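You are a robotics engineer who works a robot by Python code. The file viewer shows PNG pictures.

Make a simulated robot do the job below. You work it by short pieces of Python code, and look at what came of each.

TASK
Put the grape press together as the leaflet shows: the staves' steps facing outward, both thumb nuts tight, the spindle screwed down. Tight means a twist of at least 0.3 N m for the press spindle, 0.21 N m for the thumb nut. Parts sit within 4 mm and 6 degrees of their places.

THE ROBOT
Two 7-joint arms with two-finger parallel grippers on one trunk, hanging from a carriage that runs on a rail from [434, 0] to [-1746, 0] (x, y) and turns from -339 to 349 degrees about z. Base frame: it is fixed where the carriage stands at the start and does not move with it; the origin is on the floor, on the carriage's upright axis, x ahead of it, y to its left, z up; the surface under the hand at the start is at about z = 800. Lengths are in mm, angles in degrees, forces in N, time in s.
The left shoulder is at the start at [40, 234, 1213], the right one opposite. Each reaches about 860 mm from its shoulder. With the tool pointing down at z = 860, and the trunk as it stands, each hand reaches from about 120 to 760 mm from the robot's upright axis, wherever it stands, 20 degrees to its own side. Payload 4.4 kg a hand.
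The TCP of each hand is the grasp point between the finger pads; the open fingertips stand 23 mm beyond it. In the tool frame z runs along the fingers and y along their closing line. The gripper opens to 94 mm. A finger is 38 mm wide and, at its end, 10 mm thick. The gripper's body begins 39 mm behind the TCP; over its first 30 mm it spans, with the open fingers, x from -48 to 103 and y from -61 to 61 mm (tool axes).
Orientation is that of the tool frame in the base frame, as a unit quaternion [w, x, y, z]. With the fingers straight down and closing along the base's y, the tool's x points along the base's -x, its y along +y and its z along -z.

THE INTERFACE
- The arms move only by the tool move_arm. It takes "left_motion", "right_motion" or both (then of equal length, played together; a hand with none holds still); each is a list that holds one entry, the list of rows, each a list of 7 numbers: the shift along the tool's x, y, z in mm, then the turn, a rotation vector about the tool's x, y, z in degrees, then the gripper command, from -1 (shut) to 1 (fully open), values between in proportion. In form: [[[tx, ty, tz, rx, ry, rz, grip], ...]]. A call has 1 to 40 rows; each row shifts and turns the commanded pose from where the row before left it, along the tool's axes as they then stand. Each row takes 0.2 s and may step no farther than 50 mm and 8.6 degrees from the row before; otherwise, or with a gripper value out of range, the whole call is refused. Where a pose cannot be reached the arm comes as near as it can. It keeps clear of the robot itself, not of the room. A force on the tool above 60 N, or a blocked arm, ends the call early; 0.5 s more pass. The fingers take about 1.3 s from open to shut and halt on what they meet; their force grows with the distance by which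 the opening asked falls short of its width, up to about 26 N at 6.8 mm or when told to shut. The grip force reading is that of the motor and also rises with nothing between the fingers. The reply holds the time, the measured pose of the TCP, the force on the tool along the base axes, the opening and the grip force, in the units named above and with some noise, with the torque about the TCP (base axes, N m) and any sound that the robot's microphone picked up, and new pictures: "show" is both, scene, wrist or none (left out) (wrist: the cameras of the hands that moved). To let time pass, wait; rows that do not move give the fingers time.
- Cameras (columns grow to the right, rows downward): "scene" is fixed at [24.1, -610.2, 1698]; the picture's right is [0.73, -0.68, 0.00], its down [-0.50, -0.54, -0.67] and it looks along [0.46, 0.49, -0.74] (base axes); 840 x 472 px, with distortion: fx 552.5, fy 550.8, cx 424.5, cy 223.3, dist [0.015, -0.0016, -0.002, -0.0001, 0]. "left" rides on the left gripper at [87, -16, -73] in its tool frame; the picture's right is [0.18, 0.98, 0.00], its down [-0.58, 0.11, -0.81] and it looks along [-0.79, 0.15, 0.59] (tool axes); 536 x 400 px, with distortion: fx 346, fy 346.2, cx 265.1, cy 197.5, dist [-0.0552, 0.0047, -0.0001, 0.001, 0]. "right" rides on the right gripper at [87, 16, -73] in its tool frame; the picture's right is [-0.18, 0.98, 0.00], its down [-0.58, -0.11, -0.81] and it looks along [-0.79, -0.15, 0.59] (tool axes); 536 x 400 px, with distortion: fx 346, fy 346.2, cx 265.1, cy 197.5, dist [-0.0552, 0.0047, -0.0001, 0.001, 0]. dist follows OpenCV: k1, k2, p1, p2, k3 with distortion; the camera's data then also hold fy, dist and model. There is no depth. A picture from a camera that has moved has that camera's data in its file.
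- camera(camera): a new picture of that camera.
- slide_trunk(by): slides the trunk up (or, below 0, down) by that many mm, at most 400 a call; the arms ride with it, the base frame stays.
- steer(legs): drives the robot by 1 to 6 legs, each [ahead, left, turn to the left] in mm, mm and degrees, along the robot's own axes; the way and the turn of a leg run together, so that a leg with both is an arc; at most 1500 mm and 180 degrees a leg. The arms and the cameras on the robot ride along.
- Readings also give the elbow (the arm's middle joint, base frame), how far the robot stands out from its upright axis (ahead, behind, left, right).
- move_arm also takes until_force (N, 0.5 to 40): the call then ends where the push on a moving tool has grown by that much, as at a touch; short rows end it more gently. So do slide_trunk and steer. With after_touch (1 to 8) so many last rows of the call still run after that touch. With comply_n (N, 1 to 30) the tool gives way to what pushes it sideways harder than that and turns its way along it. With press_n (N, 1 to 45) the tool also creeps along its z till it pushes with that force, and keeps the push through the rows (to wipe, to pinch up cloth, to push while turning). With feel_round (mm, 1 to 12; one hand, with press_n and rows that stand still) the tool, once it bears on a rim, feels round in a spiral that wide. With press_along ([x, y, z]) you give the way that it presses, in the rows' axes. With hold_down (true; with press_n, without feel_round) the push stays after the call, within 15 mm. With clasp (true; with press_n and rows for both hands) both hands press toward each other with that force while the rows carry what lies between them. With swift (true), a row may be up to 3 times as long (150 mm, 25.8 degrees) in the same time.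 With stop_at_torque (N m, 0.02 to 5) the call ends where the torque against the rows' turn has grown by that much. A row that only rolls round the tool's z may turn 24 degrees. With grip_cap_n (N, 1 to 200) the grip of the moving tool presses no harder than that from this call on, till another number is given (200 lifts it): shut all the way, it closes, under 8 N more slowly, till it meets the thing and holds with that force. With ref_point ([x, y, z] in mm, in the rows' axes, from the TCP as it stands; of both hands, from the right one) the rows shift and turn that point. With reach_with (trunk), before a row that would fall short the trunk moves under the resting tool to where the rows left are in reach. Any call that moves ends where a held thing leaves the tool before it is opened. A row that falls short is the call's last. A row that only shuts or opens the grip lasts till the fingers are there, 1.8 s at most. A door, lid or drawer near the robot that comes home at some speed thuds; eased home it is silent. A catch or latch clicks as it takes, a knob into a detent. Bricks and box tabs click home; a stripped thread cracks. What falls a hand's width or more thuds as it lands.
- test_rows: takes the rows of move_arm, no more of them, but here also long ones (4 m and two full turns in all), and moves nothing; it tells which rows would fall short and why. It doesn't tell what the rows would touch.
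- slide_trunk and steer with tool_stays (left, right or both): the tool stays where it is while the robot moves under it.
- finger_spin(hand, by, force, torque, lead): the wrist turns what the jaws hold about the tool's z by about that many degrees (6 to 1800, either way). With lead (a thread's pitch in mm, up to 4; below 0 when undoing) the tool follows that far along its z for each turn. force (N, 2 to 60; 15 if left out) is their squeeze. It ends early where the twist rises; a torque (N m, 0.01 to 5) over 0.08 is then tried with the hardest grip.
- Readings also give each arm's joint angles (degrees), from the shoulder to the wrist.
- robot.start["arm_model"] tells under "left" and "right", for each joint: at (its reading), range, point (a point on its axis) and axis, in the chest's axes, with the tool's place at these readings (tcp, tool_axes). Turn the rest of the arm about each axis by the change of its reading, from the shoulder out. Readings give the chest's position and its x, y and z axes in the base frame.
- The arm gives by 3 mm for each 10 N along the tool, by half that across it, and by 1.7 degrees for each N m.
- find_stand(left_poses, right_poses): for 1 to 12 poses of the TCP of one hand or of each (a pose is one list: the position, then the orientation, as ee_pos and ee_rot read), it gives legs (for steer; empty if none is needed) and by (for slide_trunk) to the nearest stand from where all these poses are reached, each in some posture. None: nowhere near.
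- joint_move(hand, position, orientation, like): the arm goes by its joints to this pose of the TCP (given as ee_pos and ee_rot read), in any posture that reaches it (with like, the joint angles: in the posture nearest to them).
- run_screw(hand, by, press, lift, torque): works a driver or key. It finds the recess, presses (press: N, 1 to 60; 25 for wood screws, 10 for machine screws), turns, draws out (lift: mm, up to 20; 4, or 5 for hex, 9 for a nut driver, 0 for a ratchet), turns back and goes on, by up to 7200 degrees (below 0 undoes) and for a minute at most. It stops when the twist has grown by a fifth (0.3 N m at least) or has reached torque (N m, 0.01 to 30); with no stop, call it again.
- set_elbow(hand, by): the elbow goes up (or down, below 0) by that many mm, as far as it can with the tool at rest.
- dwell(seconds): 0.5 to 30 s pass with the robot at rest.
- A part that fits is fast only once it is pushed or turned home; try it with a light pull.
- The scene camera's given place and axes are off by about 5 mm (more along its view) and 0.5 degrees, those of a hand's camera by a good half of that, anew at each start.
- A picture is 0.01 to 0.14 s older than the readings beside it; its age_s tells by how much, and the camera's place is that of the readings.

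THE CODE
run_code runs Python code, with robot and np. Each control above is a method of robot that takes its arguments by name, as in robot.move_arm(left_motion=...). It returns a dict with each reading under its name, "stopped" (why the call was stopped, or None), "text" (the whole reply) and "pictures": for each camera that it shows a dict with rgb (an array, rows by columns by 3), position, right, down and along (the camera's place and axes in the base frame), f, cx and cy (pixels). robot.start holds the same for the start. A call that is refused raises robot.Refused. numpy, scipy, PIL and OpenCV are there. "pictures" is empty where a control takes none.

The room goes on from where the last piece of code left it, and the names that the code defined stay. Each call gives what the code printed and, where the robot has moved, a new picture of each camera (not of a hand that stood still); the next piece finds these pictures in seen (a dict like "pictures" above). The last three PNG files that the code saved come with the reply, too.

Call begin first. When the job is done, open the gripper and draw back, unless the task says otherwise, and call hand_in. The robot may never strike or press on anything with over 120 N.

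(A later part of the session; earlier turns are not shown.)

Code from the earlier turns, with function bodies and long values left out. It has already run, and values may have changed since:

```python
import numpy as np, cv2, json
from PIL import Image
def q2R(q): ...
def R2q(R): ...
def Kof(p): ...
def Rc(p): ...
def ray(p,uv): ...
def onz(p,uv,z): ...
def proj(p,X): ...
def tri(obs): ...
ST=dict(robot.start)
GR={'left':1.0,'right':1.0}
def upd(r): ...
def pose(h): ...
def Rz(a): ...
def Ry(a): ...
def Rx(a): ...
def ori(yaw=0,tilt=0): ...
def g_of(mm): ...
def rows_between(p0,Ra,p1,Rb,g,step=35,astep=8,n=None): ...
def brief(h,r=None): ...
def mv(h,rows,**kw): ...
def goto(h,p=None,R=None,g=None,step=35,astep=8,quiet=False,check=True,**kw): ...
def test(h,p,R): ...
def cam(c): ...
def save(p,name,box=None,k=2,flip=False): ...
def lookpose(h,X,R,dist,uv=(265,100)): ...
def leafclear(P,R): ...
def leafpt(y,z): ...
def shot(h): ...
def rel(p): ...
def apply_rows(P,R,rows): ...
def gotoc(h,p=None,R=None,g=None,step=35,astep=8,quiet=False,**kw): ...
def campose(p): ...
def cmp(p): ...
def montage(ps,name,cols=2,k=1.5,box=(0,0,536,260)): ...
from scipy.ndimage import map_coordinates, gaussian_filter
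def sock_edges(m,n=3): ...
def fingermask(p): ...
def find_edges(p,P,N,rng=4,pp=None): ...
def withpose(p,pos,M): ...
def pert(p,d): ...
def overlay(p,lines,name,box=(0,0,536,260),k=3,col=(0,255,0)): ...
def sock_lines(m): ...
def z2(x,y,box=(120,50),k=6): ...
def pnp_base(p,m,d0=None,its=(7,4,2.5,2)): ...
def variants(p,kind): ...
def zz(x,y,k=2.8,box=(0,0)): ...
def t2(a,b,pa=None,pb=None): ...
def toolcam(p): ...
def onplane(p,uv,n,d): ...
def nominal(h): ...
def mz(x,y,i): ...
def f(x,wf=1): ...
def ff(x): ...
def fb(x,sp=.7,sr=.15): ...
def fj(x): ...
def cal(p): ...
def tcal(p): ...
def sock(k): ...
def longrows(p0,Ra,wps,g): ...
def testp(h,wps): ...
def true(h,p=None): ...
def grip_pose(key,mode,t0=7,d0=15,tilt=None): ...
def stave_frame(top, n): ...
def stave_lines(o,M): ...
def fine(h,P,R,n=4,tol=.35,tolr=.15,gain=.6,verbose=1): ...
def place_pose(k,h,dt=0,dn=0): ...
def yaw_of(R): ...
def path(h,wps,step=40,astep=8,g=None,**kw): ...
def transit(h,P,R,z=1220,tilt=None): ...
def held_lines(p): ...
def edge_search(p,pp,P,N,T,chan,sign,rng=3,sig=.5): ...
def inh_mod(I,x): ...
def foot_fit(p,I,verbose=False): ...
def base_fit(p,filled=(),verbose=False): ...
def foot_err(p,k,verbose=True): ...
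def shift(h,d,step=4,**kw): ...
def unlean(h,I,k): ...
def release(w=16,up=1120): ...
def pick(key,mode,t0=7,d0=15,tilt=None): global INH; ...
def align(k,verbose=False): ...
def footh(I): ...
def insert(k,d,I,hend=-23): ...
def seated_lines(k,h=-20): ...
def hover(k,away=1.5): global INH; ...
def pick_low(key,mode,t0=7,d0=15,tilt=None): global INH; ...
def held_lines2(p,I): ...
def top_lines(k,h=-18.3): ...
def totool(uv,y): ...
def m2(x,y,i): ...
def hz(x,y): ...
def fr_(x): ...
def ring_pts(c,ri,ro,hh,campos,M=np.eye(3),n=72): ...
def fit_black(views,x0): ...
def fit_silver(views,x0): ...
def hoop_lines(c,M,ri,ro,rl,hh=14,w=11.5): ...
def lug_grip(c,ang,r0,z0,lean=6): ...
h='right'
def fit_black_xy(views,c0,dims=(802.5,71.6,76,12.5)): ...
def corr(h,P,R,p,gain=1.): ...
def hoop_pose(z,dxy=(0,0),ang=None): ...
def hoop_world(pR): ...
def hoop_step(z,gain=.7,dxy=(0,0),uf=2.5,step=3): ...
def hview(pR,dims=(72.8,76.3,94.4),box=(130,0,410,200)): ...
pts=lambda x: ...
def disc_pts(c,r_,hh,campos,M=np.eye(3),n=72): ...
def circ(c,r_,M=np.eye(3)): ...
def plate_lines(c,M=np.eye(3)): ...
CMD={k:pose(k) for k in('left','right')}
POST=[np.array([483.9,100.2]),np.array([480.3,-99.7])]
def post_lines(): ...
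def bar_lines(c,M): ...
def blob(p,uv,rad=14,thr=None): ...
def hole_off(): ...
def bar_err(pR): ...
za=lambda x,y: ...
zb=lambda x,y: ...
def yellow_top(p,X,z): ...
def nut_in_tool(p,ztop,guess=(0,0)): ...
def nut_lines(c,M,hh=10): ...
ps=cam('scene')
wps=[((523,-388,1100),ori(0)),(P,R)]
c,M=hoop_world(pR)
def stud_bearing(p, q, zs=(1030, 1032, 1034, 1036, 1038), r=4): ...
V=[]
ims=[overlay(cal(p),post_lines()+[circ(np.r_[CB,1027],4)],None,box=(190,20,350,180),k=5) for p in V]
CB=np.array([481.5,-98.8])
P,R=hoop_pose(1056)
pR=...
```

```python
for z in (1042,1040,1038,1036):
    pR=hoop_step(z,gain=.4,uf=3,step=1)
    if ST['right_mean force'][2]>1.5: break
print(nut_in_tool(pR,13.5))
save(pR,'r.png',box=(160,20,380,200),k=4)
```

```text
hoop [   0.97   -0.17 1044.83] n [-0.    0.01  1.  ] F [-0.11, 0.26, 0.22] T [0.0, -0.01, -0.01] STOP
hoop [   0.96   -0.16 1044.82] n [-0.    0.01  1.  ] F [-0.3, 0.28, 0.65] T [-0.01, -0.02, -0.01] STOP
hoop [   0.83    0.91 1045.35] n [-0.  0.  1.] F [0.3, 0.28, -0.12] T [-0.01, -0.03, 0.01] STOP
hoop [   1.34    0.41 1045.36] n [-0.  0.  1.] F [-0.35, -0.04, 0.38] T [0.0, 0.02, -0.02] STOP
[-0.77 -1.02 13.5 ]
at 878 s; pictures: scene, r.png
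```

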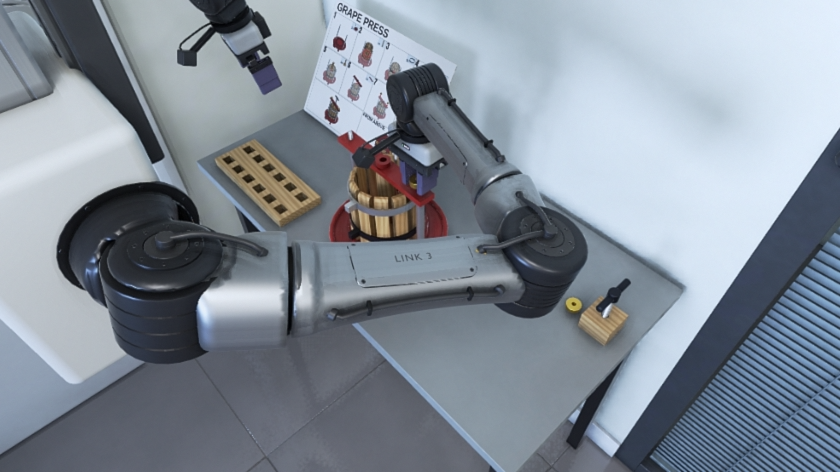

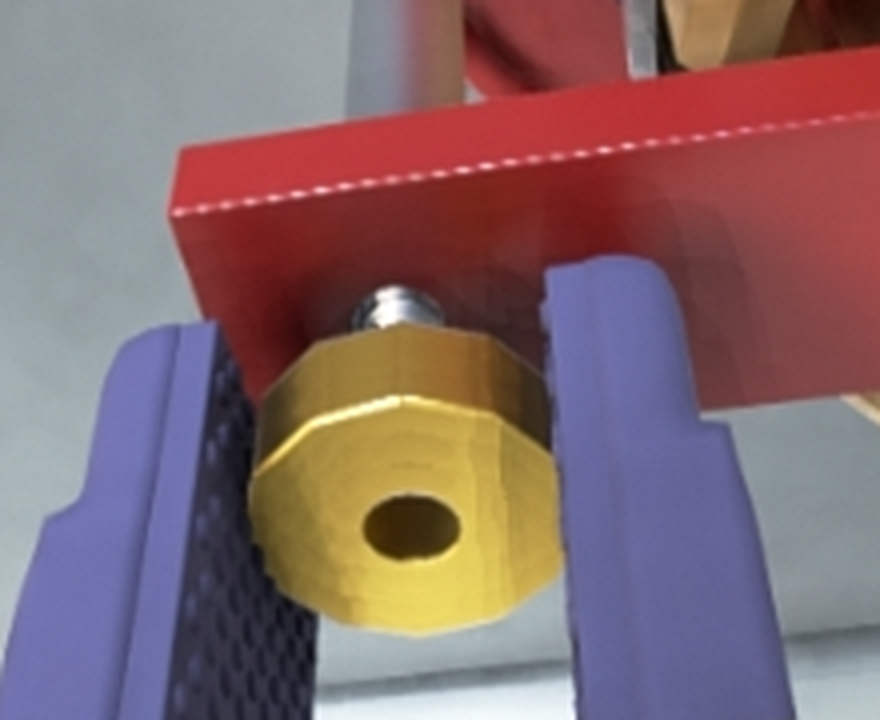

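```python
print(CMD[h][0],campose(pR)[0])
P,R=hoop_pose(1046);gotoc(h,P,R,step=2)
pR=shot(h);print(hoop_world(pR)[0]-np.r_[CB,0])
for i in range(8):
    r=shift(h,(0,0,-1),step=1);p=shot(h);print(np.round(CMD[h][0],1),hoop_world(p)[0]-np.r_[CB,0],ST['right_mean force'],r['stopped'])
    if ST['right_mean force'][2]>3: break
print(nut_in_tool(p,13.5))
save(p,'r.png',box=(160,20,380,200),k=4)
```

```text
[ 483.2  -96.7 1068. ] [ 482.03  -97.38 1068.86]
right t 878.6 p [ 479.9  -98.1 1068.5] yaw -0.1 z [ 0. -0. -1.] F [-0.4, -0.7, -0.1] T [-0.02, 0.0, -0.02] open 27.2 ff 25.6 stop None
[  -2.77   -1.09 1045.11]
[ 480.7  -97.8 1068.5] [  -1.88   -0.96 1044.01] [0.19, -0.53, 0.21] None
[ 480.7  -97.8 1067.5] [  -1.56   -1.05 1043.72] [-0.34, 0.22, 0.14] None
[ 480.7  -97.8 1066.5] [  -1.41   -0.95 1044.95] [-1.07, -0.72, 2.72] None
[ 480.7  -97.8 1065.5] [  -1.35   -0.95 1044.99] [-1.57, -0.4, 4.81] None
[-0.78 -1.01 13.5 ]
at 883 s; pictures: scene, r.png
```

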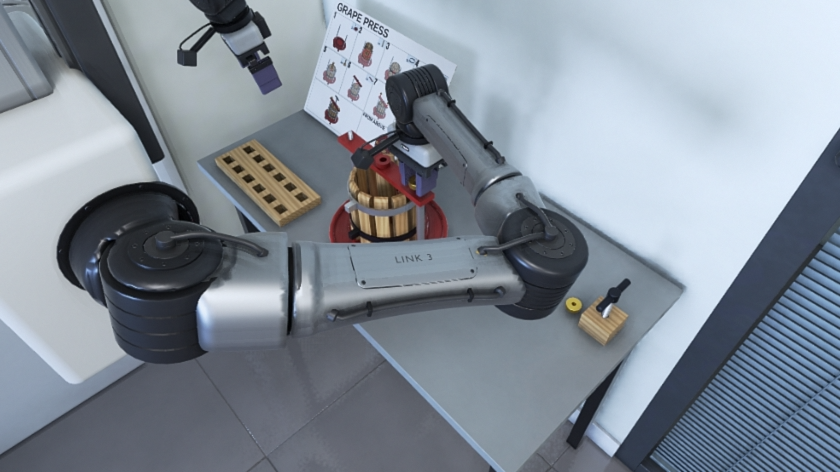

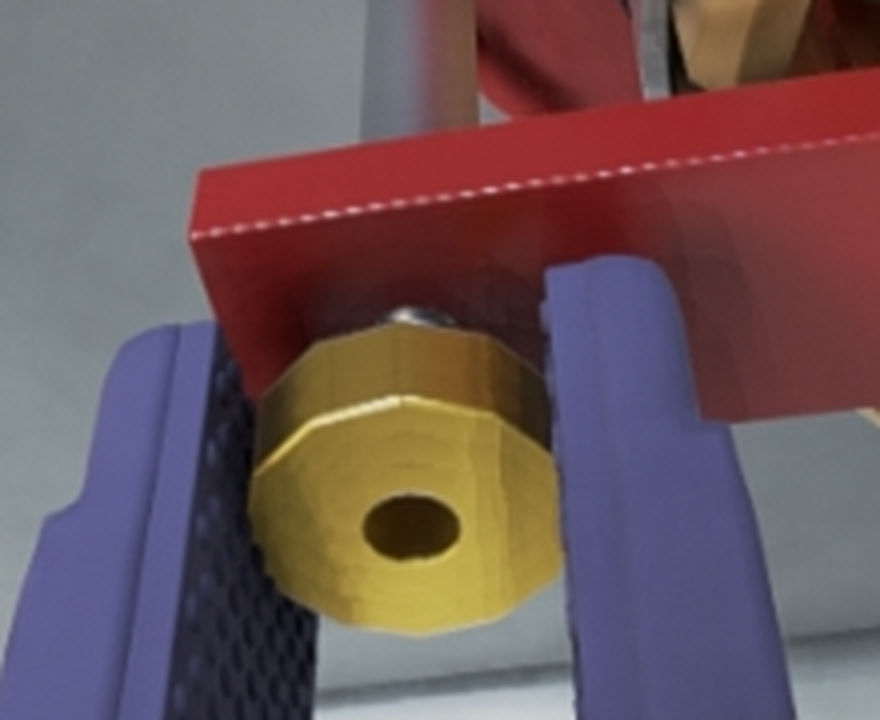

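```python
shift(h,(0,0,3),step=2)
for z in (1046,1045.5): pR=hoop_step(z,gain=.6)
z0=[0,0,0,0,0,0,-1]
r=upd(robot.move_arm(right_motion=[[z0]*3],press_n=8,feel_round=3));print(r['text'])
CMD[h]=pose(h)
p=shot(h);print(hoop_world(p)[0]-np.r_[CB,0],ST['right_mean force'],nut_in_tool(p,13.5))
save(p,'r.png',box=(160,20,380,200),k=4)
```

```text
hoop [  -1.26   -0.8  1045.43] n [-0.  0.  1.] F [-0.07, -0.17, -0.35] T [0.03, -0.02, -0.01] 
hoop [  -0.38   -0.44 1044.79] n [-0.   -0.01  1.  ] F [-0.04, -0.09, -0.64] T [-0.04, 0.01, -0.02] 
t: 893.5
left_ee_pos: [401.1, 251.5, 1151.4]
left_ee_rot: [0.102, 0.088, 0.991, -0.011]
left_force: [-0.5, 0.6, -0.5]
left_mean force: [-0.03, -0.03, 0.02]
left_wrist_torque: [-0.02, 0.0, 0.02]
left_opening: 94.0
left_finger_force: 0.1
left_joint angles: [98.2, 65.0, -94.0, 137.2, 84.4, -84.2, 62.8]
left_elbow: [237.9, 560.1, 1308.3]
right_ee_pos: [485.2, -99.1, 1056.4]
right_ee_rot: [0.001, 0.001, 1.0, 0.002]
right_force: [0.0, -0.8, -0.4]
right_mean force: [-0.47, 0.05, 6.16]
right_wrist_torque: [0.03, 0.0, -0.02]
right_opening: 27.2
right_finger_force: 25.4
right_joint angles: [73.8, 31.6, -80.5, 109.1, 77.2, -94.9, 75.5]
right_elbow: [371.4, -407.8, 1195.4]
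right joints allow a turn about the tool's z of: [100.0, -250.0]
the right tool went since the first touch: [3.9, -1.6, -11.0]
trunk travel left (down, up): [-421.0, 349.0]
robot x, y, heading: [11.7, 3.8, -0.6]
stands out: [521.0, 94.0, 626.0, 473.0]
chest position: [12.1, -1.1, 1284.9]
chest axes: [[1.0, -0.0062, 0.0], [0.0062, 1.0, 0.0], [0.0, 0.0, 1.0]]
stopped in row 3 (right hand): it sank and bears again, or is held from two sides; the commanded pose is now the measured one
[   4.01   -2.11 1032.56] [0.13, -0.14, -0.05] [-0.78 -0.97 13.5 ]
at 894 s; pictures: scene, right, r.png
```

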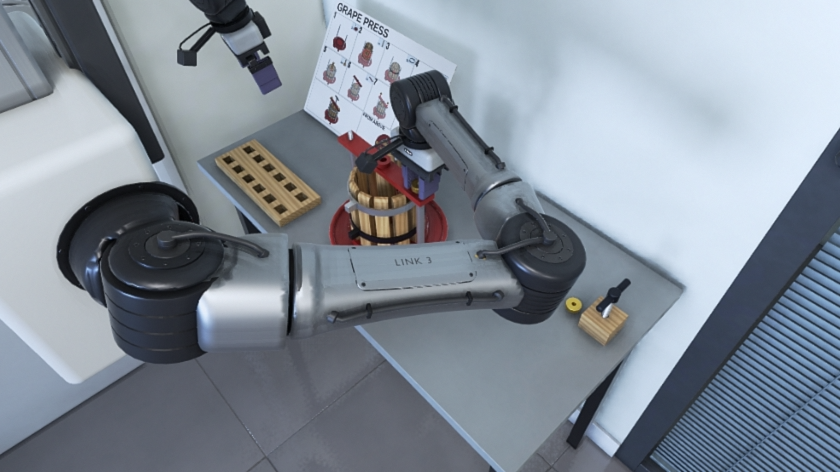

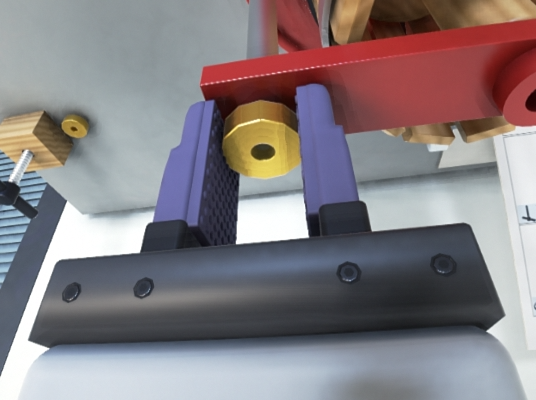

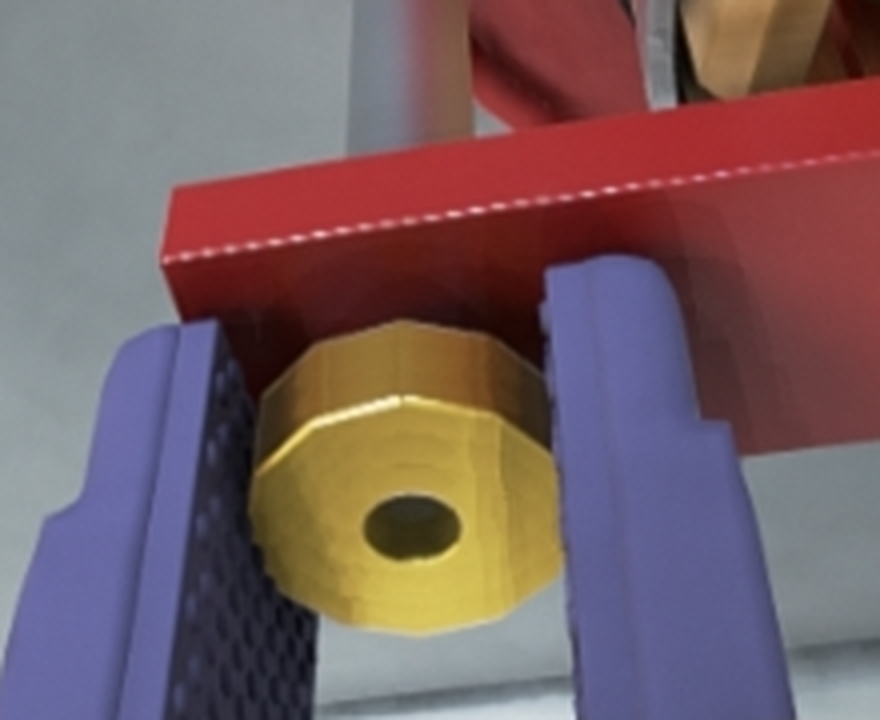

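```python
ps2=cam('scene')
a=ps['rgb'][120:290,310:460];b=ps2['rgb'][120:290,310:460]
d=np.abs(a.astype(int)-b.astype(int)).clip(0,80)*3
save(np.hstack([a,b,d.astype(np.uint8)]),'s.png',k=3.5)
def shiftest(a,b,box):
    A=cv2.cvtColor(a[box[1]:box[3],box[0]:box[2]],cv2.COLOR_RGB2GRAY).astype(np.float32);B=cv2.cvtColor(b[box[1]:box[3],box[0]:box[2]],cv2.COLOR_RGB2GRAY).astype(np.float32)
    w=np.eye(2,3,dtype=np.float32);cc,w=cv2.findTransformECC(A,B,w,cv2.MOTION_TRANSLATION);return np.round(w[:,2],2),round(cc,3)
print(shiftest(ps['rgb'],ps2['rgb'],(340,185,400,232)),shiftest(ps['rgb'],ps2['rgb'],(335,128,356,152)))
c,M=hoop_world(p)
overlay(cal(p),bar_lines(np.r_[482.3,0.2,1015],Rz(-1))+nut_lines(c,M),'r.png',box=(160,0,536,200),k=4)
```

```text
(array([-0.02,  0.03], dtype=float32), 0.995) (array([-0.03, -0.01], dtype=float32), 0.997)
at 894 s; pictures: s.png, r.png
```

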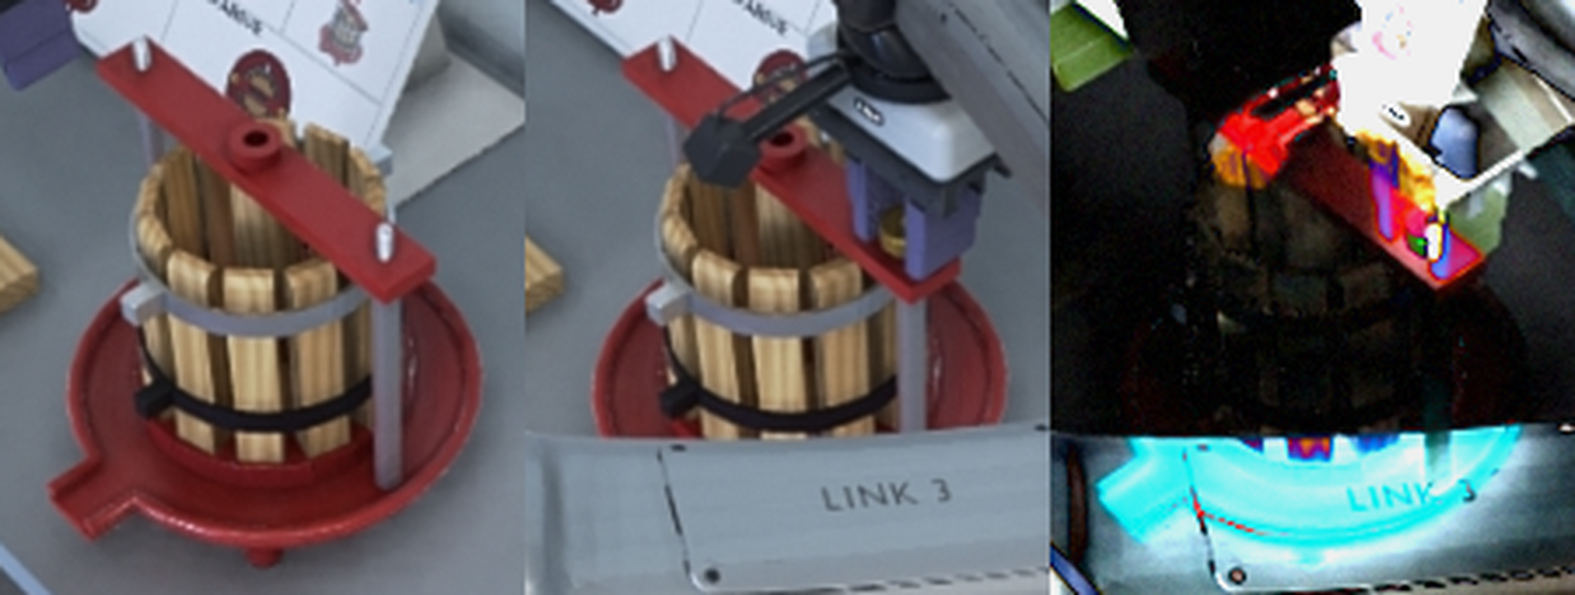

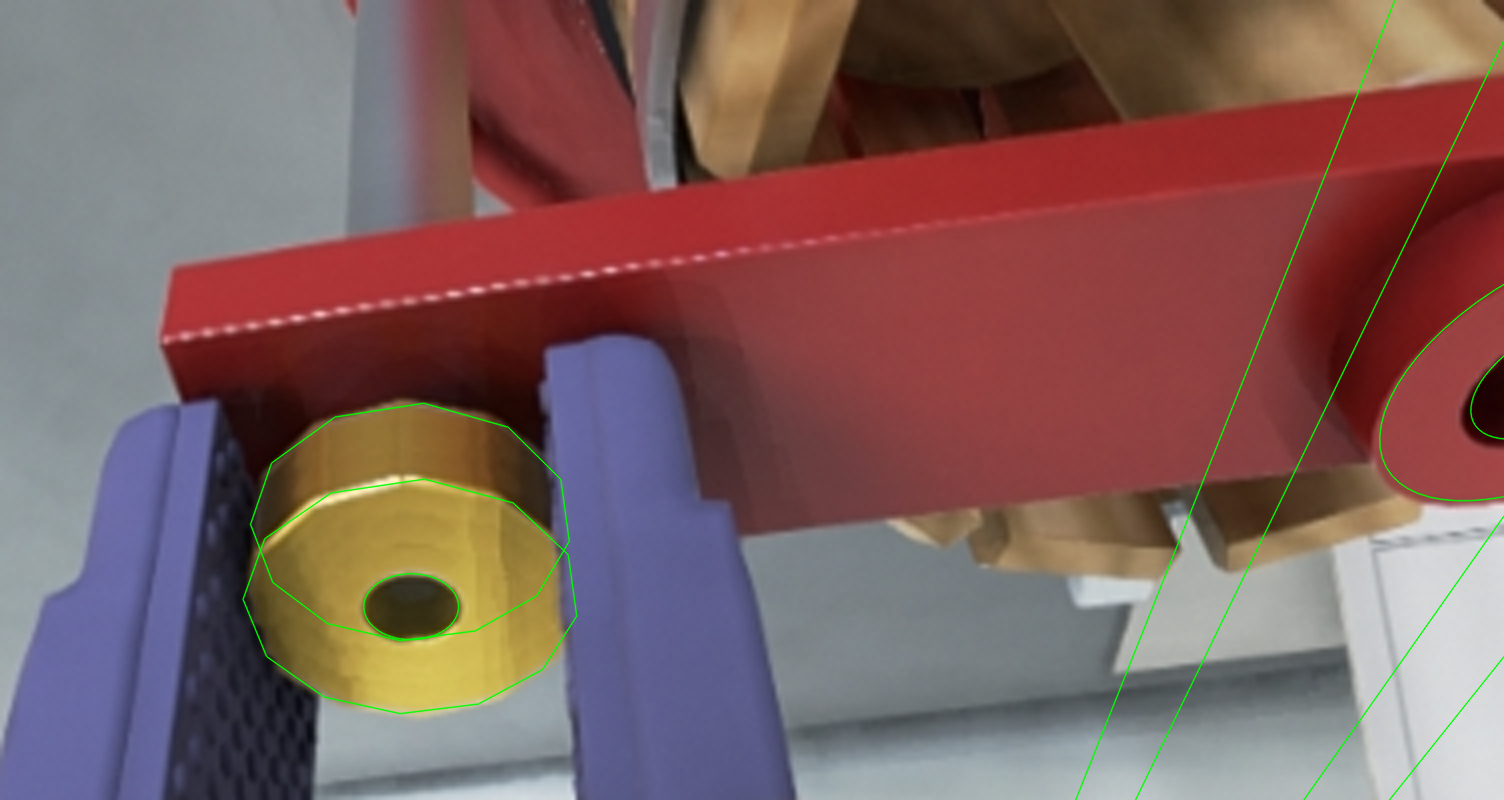

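```python
overlay(cal(p),bar_lines(np.r_[482.3,0.2,1015],Rz(89))+nut_lines(c,M)+[circ(np.r_[CB,1042],4)],'r.png',box=(160,0,536,200),k=4)
save(p,'r2.png',box=(235,128,290,175),k=16)
q=dict(p);q['rgb']=(np.clip((p['rgb']/255.)**.5,0,1)*255).astype(np.uint8);save(q,'r2.png',box=(235,128,290,175),k=16)
print(campose(p)[0],pose(h)[0])
```

```text
[ 484.67 -100.08 1056.06] [ 485.2  -99.1 1056.4]
at 894 s; pictures: r.png, r2.png
```

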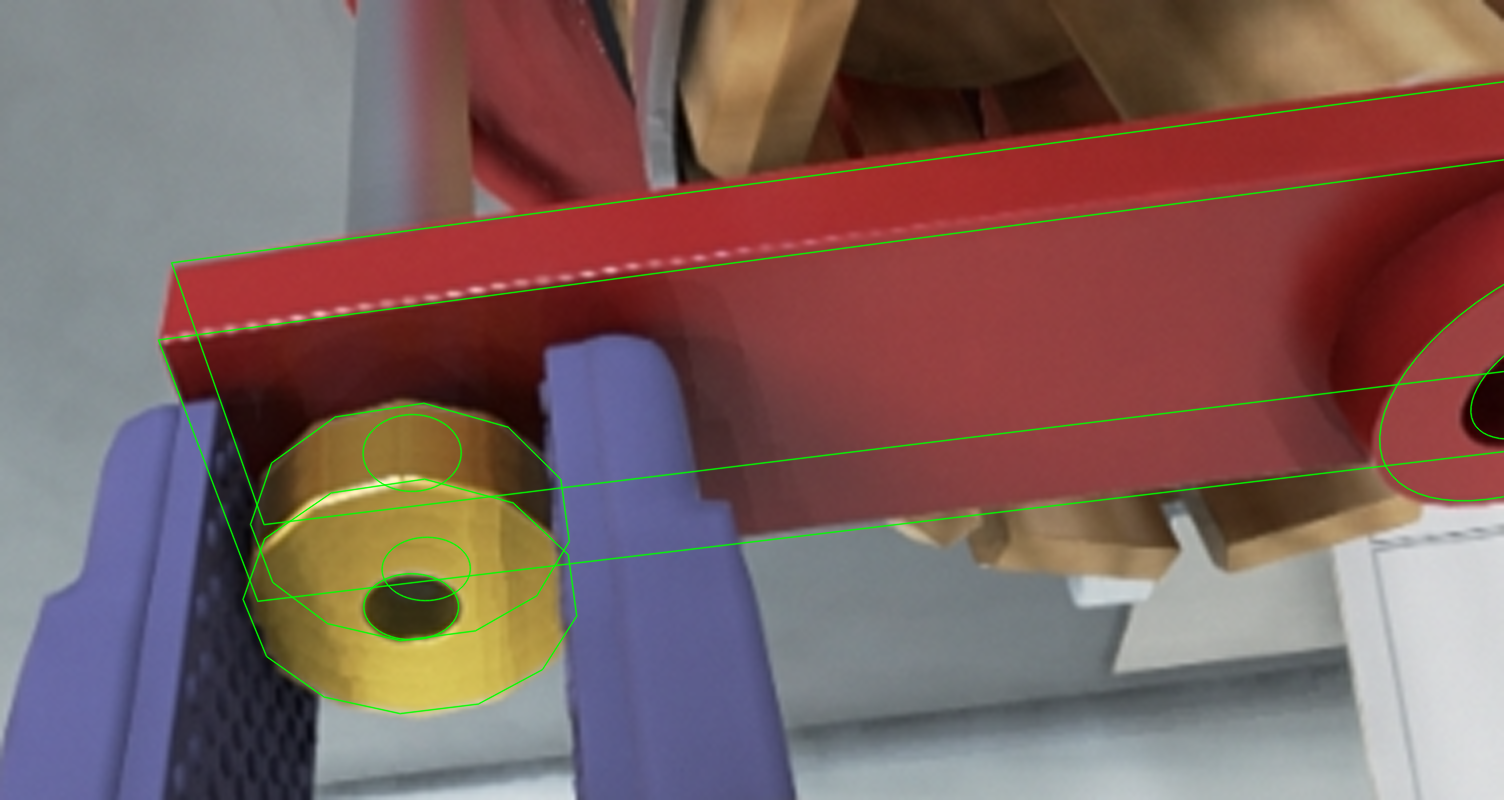

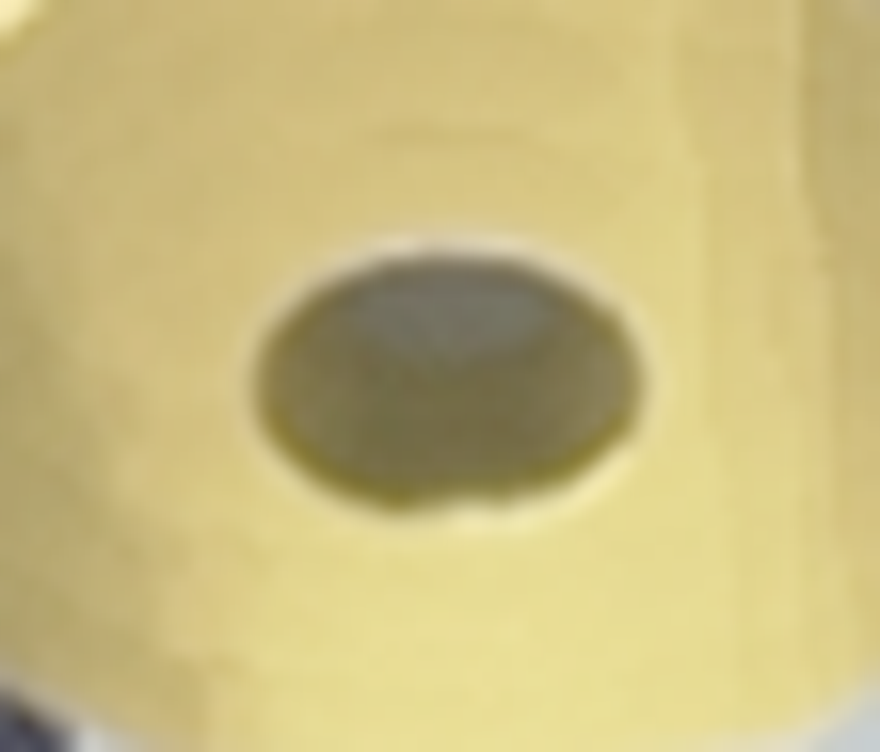

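```python
print(nut_in_tool(p,8.4,(4,0)))
Pn=campose(p)[0]+campose(p)[1]@nut_in_tool(p,8.4,(4,0));print(Pn)
gotoc(h,g=g_of(44))
p=shot(h);print(nut_in_tool(p,campose(p)[0][2]-Pn[2],(4,0)),campose(p)[0])
T=Pn+[0,0,11.4]
for i in range(3):
    P1,R1=corr(h,T,ori(0),p,.8);gotoc(h,P1,R1,quiet=True,step=3)
    p=shot(h);print(nut_in_tool(p,campose(p)[0][2]-Pn[2]),campose(p)[0],CMD[h][0],ST['right_mean force'])
save(p,'r.png',box=(160,20,380,200),k=4)
```

```text
[4.46 0.03 8.4 ]
[ 480.23  -99.98 1047.65]
right t 894.7 p [ 485.1  -99.1 1056.5] yaw -0.1 z [ 0.  0. -1.] F [-0.1, -0.5, 0.8] T [0.01, -0.05, 0.02] open 44.3 ff 0.0 stop None
[4.46 0.05 8.41] [ 484.68 -100.09 1056.07]
[-0.4  -0.01 11.83] [ 481.43  -99.98 1059.49] [ 481.64  -99.01 1058.79] [-0.12, 0.17, 0.18]
[-0.98  0.01 11.05] [ 479.09  -98.83 1058.7 ] [ 480.68  -99.01 1058.44] [0.36, 0.03, -0.47]
[-0.9   0.91 11.98] [ 479.86  -99.79 1059.63] [ 481.59  -99.94 1058.72] [0.37, 0.12, 0.24]
at 899 s; pictures: scene, right, r.png
```

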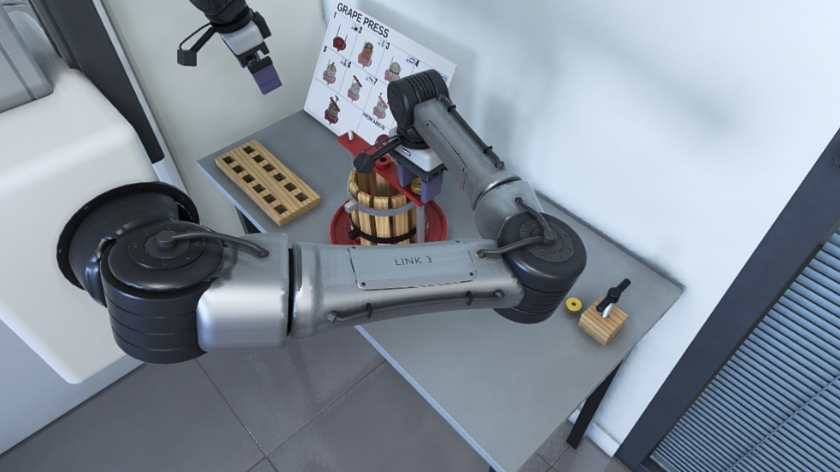

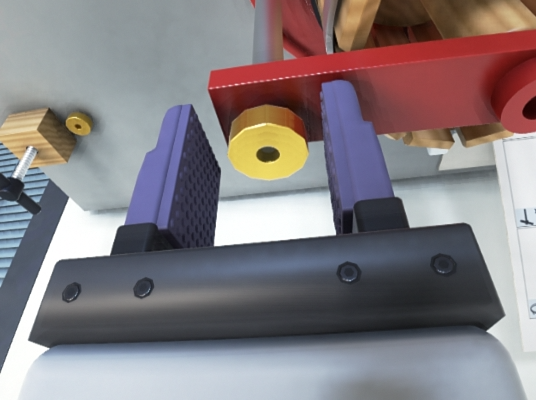

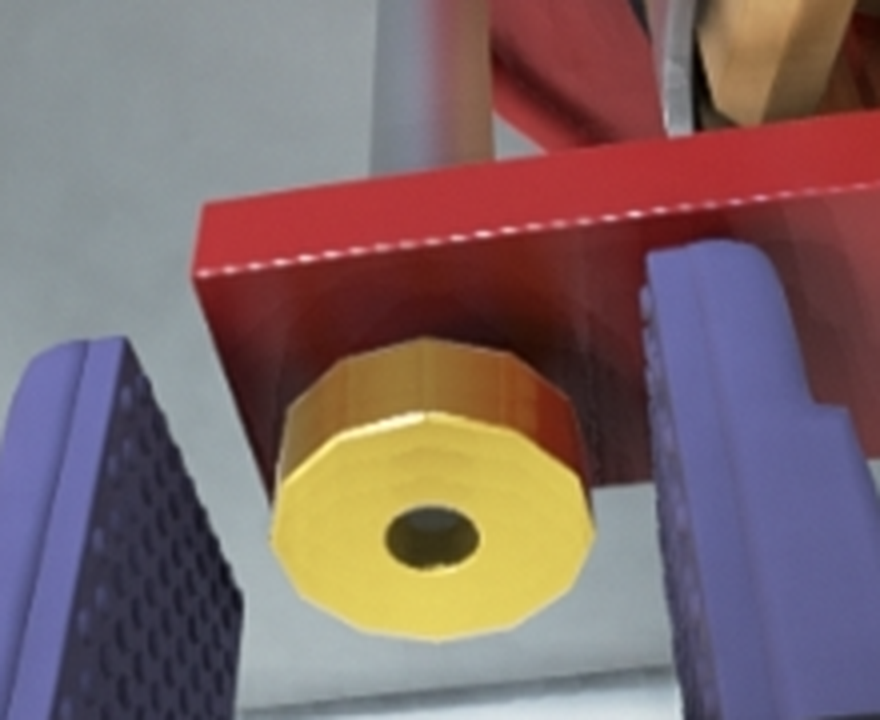

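```python
p_before=p
def spin(by,**kw):
    r=upd(robot.finger_spin(hand=h,by=by,**kw))
    print('\n'.join(l for l in r['text'].split('\n') if not l.startswith(('left','chest','stands','trunk','robot x'))))
    CMD[h]=pose(h);GR[h]=g_of(ST[h+'_opening']);return r
r=spin(360,force=15,lead=1.25)
p=shot(h);print(campose(p)[0],nut_in_tool(p,12))
save(p,'r.png',box=(160,20,380,200),k=4)
```

```text
t: 925.7
right_ee_pos: [482.1, -98.1, 1057.1]
right_ee_rot: [-0.001, -0.003, 1.0, -0.004]
right_force: [-0.6, -0.2, -0.8]
right_mean force: [-0.03, -0.34, 0.06]
right_wrist_torque: [0.02, 0.01, -0.03]
right_opening: 42.3
right_finger_force: 0.0
right_joint angles: [63.3, 28.7, -67.1, 109.4, 70.4, -106.3, 72.7]
right_elbow: [359.7, -391.5, 1141.8]
fingers rolled: 360.0
strokes: 3
[ 480.36  -99.19 1058.15] [-0.17 -0.35 12.  ]
at 926 s; pictures: scene, r.png
```

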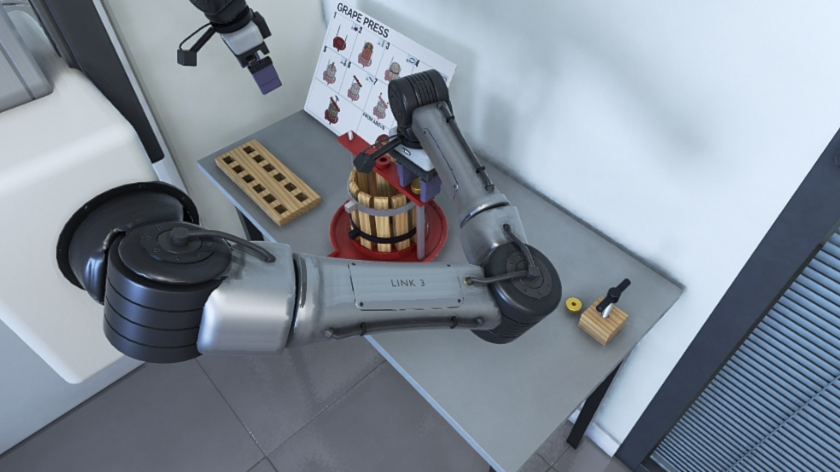

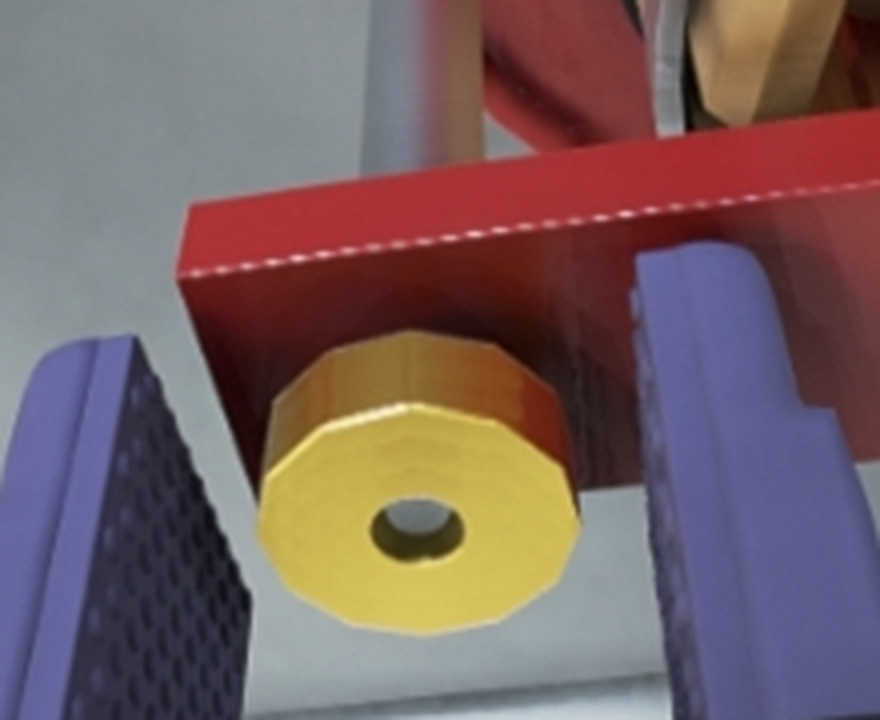

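```python
r=spin(1800,force=15,lead=1.25,torque=0.35)
p=shot(h);print(campose(p)[0],nut_in_tool(p,12))
save(p,'r.png',box=(160,20,380,200),k=4)
```

```text
t: 987.1
right_ee_pos: [482.0, -98.6, 1055.0]
right_ee_rot: [-0.003, 0.646, 0.764, -0.007]
right_force: [0.5, 0.5, 0.0]
right_mean force: [0.15, 0.19, -0.01]
right_wrist_torque: [0.01, -0.01, 0.02]
right_opening: 42.3
right_finger_force: 0.1
right_joint angles: [54.4, 24.6, -55.9, 109.0, 63.3, -115.2, 148.9]
right_elbow: [350.0, -368.3, 1095.5]
fingers rolled: 980.0
strokes: 6
[ 480.85  -99.86 1054.27] [ 1.24 -0.15 12.  ]
at 988 s; pictures: scene, right, r.png
```

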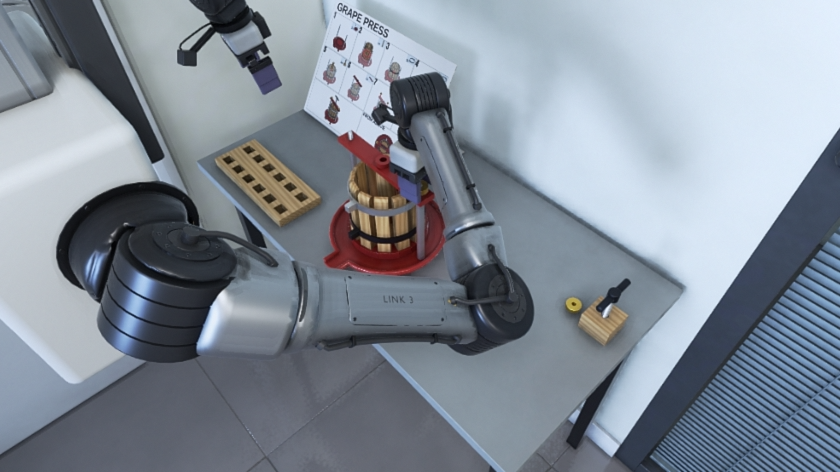

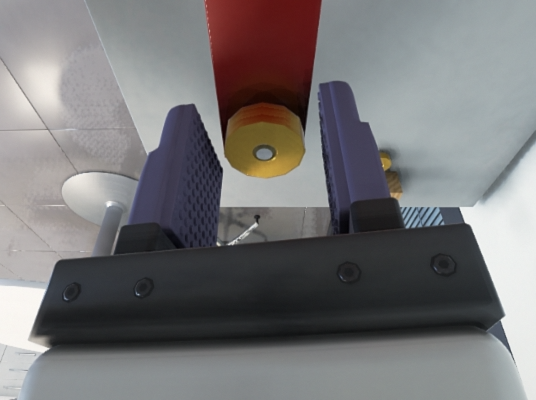

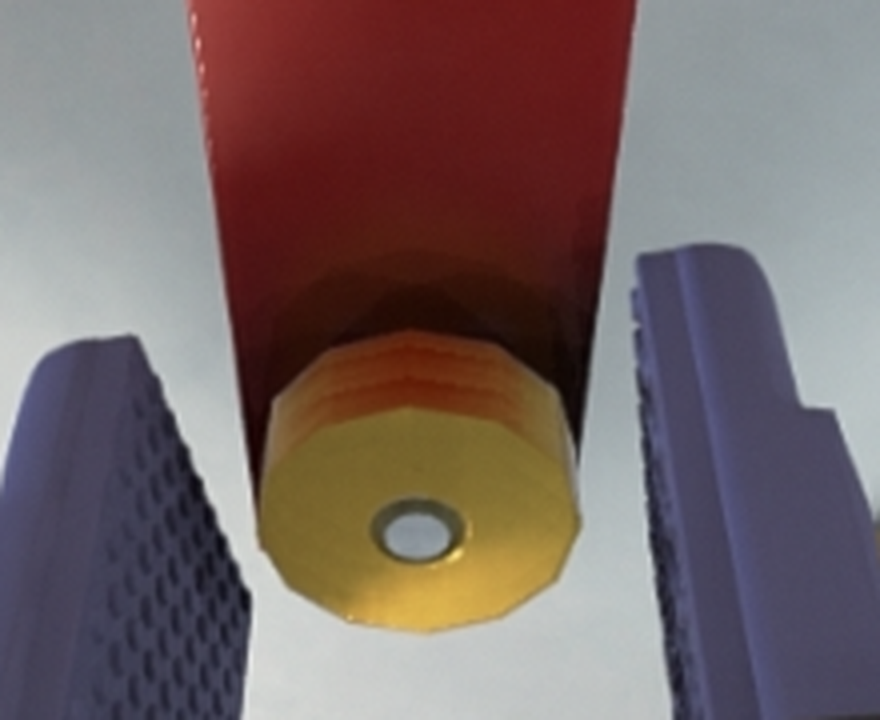

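```python
print(r['text']);print({k:v for k,v in r.items() if not k.startswith(('left','right','chest','text','pictures'))})
```

```text
t: 987.1
left_ee_pos: [401.0, 251.5, 1151.3]
left_ee_rot: [0.102, 0.088, 0.991, -0.011]
left_force: [-0.4, -0.4, -0.6]
left_mean force: [-0.19, 0.04, 0.12]
left_wrist_torque: [0.0, 0.0, 0.0]
left_opening: 94.0
left_finger_force: 0.0
left_joint angles: [98.1, 65.0, -94.0, 137.2, 84.3, -84.1, 62.8]
left_elbow: [237.9, 560.1, 1308.3]
right_ee_pos: [482.0, -98.6, 1055.0]
right_ee_rot: [-0.003, 0.646, 0.764, -0.007]
right_force: [0.5, 0.5, 0.0]
right_mean force: [0.15, 0.19, -0.01]
right_wrist_torque: [0.01, -0.01, 0.02]
right_opening: 42.3
right_finger_force: 0.1
right_joint angles: [54.4, 24.6, -55.9, 109.0, 63.3, -115.2, 148.9]
right_elbow: [350.0, -368.3, 1095.5]
trunk travel left (down, up): [-421.0, 349.0]
robot x, y, heading: [11.7, 3.8, -0.6]
stands out: [523.0, 94.0, 626.0, 443.0]
chest position: [12.2, -0.2, 1284.0]
chest axes: [[1.0, -0.0061, 0.0], [0.0061, 1.0, 0.0], [0.0, 0.0, 1.0]]
fingers rolled: 980.0
strokes: 6
{'stopped': None, 't': 987.1, 'trunk travel left (down, up)': [-421.0, 349.0], 'robot x, y, heading': [11.7, 3.8, -0.6], 'stands out': [523.0, 94.0, 626.0, 443.0], 'fingers rolled': 980.0, 'strokes': 6}
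at 988 s; pictures: none, as the robot has not moved
```

```python
T=np.array([480.5,-99.7,1055.0])
gotoc(h,T+[1,1,0],ori(0),quiet=True)
r=upd(robot.set_elbow(hand=h,by=110));print(ST['right_joint angles'],ST['right_elbow'],r['stopped'])
CMD[h]=pose(h);p=shot(h)
for i in range(2):
    P1,R1=corr(h,T,ori(0),p,.7);gotoc(h,P1,R1,quiet=True,step=3)
    p=shot(h);print(nut_in_tool(p,campose(p)[0][2]-1043),campose(p)[0],CMD[h][0],ST['right_mean force'])
r=spin(720,force=15,lead=1.25,torque=0.35)
p=shot(h);print(campose(p)[0])
save(p,'r.png',box=(160,20,380,200),k=4)
```

```text
[91.1, 31.2, -102.8, 109.5, 86.8, -78.2, 78.0] [387.1, -408.7, 1282.9] None
[ 1.09  3.15 13.93] [ 481.22  -98.86 1056.93] [ 481.61  -98.45 1056.7 ] [0.03, -0.01, 0.56]
[ 0.41  3.93 12.85] [ 479.72 -100.19 1055.85] [ 481.11  -99.04 1055.35] [0.16, -0.19, -0.19]
t: 1019.4
right_ee_pos: [482.8, -98.5, 1054.8]
right_ee_rot: [-0.003, -0.208, 0.978, -0.001]
right_force: [0.8, 0.9, -0.2]
right_mean force: [-0.03, 0.09, -0.01]
right_wrist_torque: [0.02, 0.02, -0.01]
right_opening: 44.5
right_finger_force: 0.0
right_joint angles: [81.6, 32.0, -90.8, 109.3, 81.8, -87.6, 53.2]
right_elbow: [383.5, -406.9, 1236.4]
fingers rolled: 154.0
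strokes: 3
stopped: the twist at the wrist rose to the torque asked for
[ 481.33  -99.3  1055.03]
at 1020 s; pictures: scene, right, r.png
```

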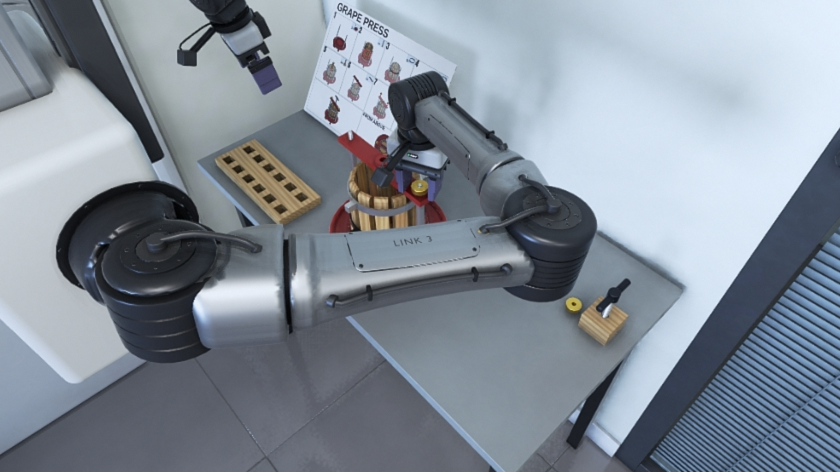

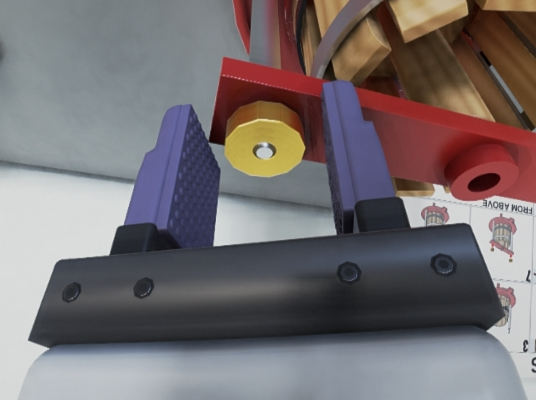

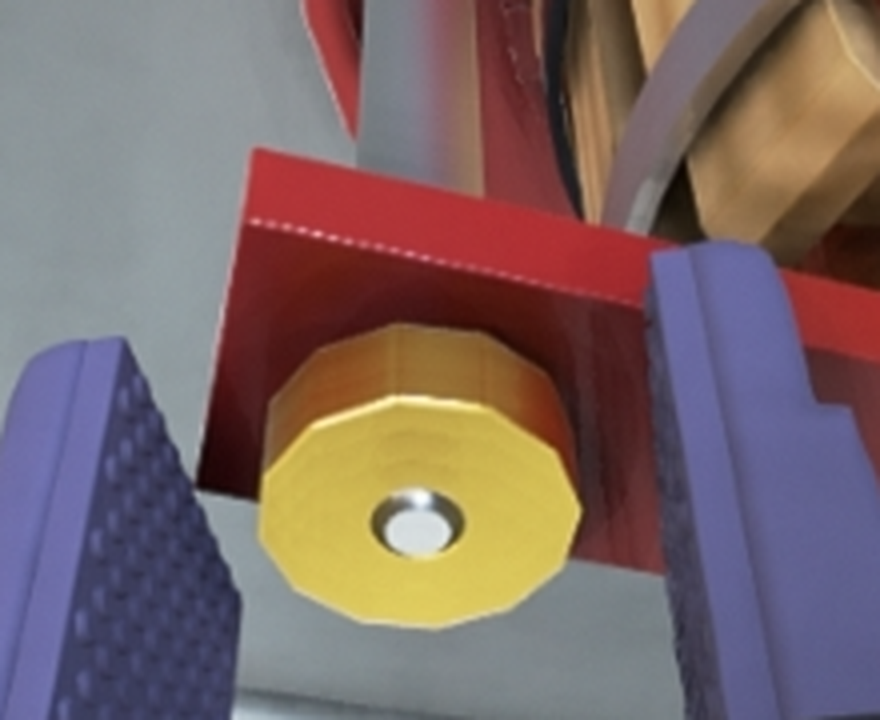

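```python
def nut_fit(p,c0,z,name=None):
    # fit 12-gon top face: centre xy and rotation (flat normal azimuth)
    pc=cal(p);im=p['rgb'].astype(float);ch=gaussian_filter(im[...,0]*.5+im[...,1]*.9-im[...,2]*1.0,.5)
    c=np.array(c0[:2],float);th=np.radians(np.arange(0,360,2.));rs=np.arange(11,19,.04)
    for it in range(3):
        P=np.stack([c[0]+rs[None]*np.cos(th)[:,None],c[1]+rs[None]*np.sin(th)[:,None],np.full((len(th),len(rs)),z)],-1)
        uv=proj(pc,P.reshape(-1,3));v=map_coordinates(ch,[uv[:,1],uv[:,0]],order=3).reshape(len(th),-1)
        g=np.gradient(v,axis=1);r=rs[g.argmin(1)]
        A=np.c_[np.ones_like(th),np.cos(th),np.sin(th),np.cos(12*th),np.sin(12*th),np.cos(2*th),np.sin(2*th)];w=np.ones(len(th))
        for k in range(8):
            x=np.linalg.lstsq(A*w[:,None],r*w,rcond=None)[0];e=r-A@x;w=1/(1+(e/.25)**2)
        c=c+x[1:3]
    vert=np.degrees(np.arctan2(x[4],x[3]))/12
    return c,x[0],(vert+15)%30,np.hypot(x[3],x[4]),np.median(abs(e))
print(nut_fit(p,T,1042.5),yaw_of(pose(h)[1]))
```

```text
(array([480.69, -99.63]), np.float64(14.730858494121149), np.float64(5.245411099375849), np.float64(0.2008838585114335), np.float64(0.042841952085057144)) 24.01354413835795
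at 1020 s; pictures: none, as the robot has not moved
```

```python
def tz(n=4):
    v=[]
    for i in range(n):
        upd(robot.dwell(seconds=0.5));v.append(ST[h+'_wrist_torque'][2])
    return np.mean(v)
def twist_check(T,yw,lim=0.30,maxang=14,st=1.):
    gotoc(h,T+[1,1,0],ori(yw),quiet=True);p=shot(h)
    P1,R1=corr(h,T,ori(yw),p,.7);gotoc(h,P1,R1,quiet=True,step=3)
    t0=tz();gotoc(h,g=-1,quiet=True,grip_cap_n=200);t=tz();print('free %.3f gripped %.3f'%(t0,t),ST[h+'_mean force'],ST[h+'_opening'],ST[h+'_finger_force'])
    a=0
    while a<maxang and t-t0<lim:
        a+=st;gotoc(h,None,Rz(-st)@CMD[h][1],quiet=True);t=tz(3);print(a,'yaw %.1f'%yaw_of(pose(h)[1]),'Tz %.3f'%(t-t0),ST[h+'_mean force'],[l for l in ST['text'].split('\n') if 'sound' in l or 'hear' in l])
    gotoc(h,g=g_of(46),quiet=True)
    return shot(h)
p=twist_check(np.array([480.7,-99.6,1054.5]),5.2)
print(nut_fit(p,T,1042.5))
save(p,'r.png',box=(160,20,380,200),k=4)
```

```text
free 0.003 gripped 0.080 [0.47, 0.77, -0.43] 29.0 25.8
1.0 yaw 4.7 Tz 0.138 [-0.53, -0.41, 0.15] []
2.0 yaw 3.4 Tz 0.124 [-0.12, 0.06, -0.14] []
3.0 yaw 2.6 Tz 0.138 [-0.07, 0.07, -0.02] []
4.0 yaw 1.4 Tz 0.107 [-2.2, -2.62, 0.48] []
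5.0 yaw 0.6 Tz 0.088 [-1.62, -2.16, 0.3] []
6.0 yaw -0.5 Tz 0.104 [0.27, 0.06, -0.47] []
7.0 yaw -1.4 Tz 0.111 [-0.58, 0.31, -0.02] []
8.0 yaw -2.6 Tz 0.097 [-0.22, -0.08, 0.1] []
9.0 yaw -3.4 Tz 0.111 [-0.13, 0.03, 0.03] []
10.0 yaw -4.6 Tz 0.094 [-0.08, -0.15, -0.2] []
11.0 yaw -5.6 Tz 0.097 [-0.2, 0.0, -0.1] []
12.0 yaw -6.4 Tz 0.054 [0.05, -0.31, 0.21] []
13.0 yaw -7.3 Tz 0.054 [-0.31, 0.0, 0.02] []
14.0 yaw -8.7 Tz 0.044 [-0.03, 0.27, -0.25] []
(array([481.7 , -99.42]), np.float64(14.752847091363545), np.float64(2.8070969320075907), np.float64(0.19347426351129962), np.float64(0.05765682575686348))
at 1055 s; pictures: scene, right, r.png
```

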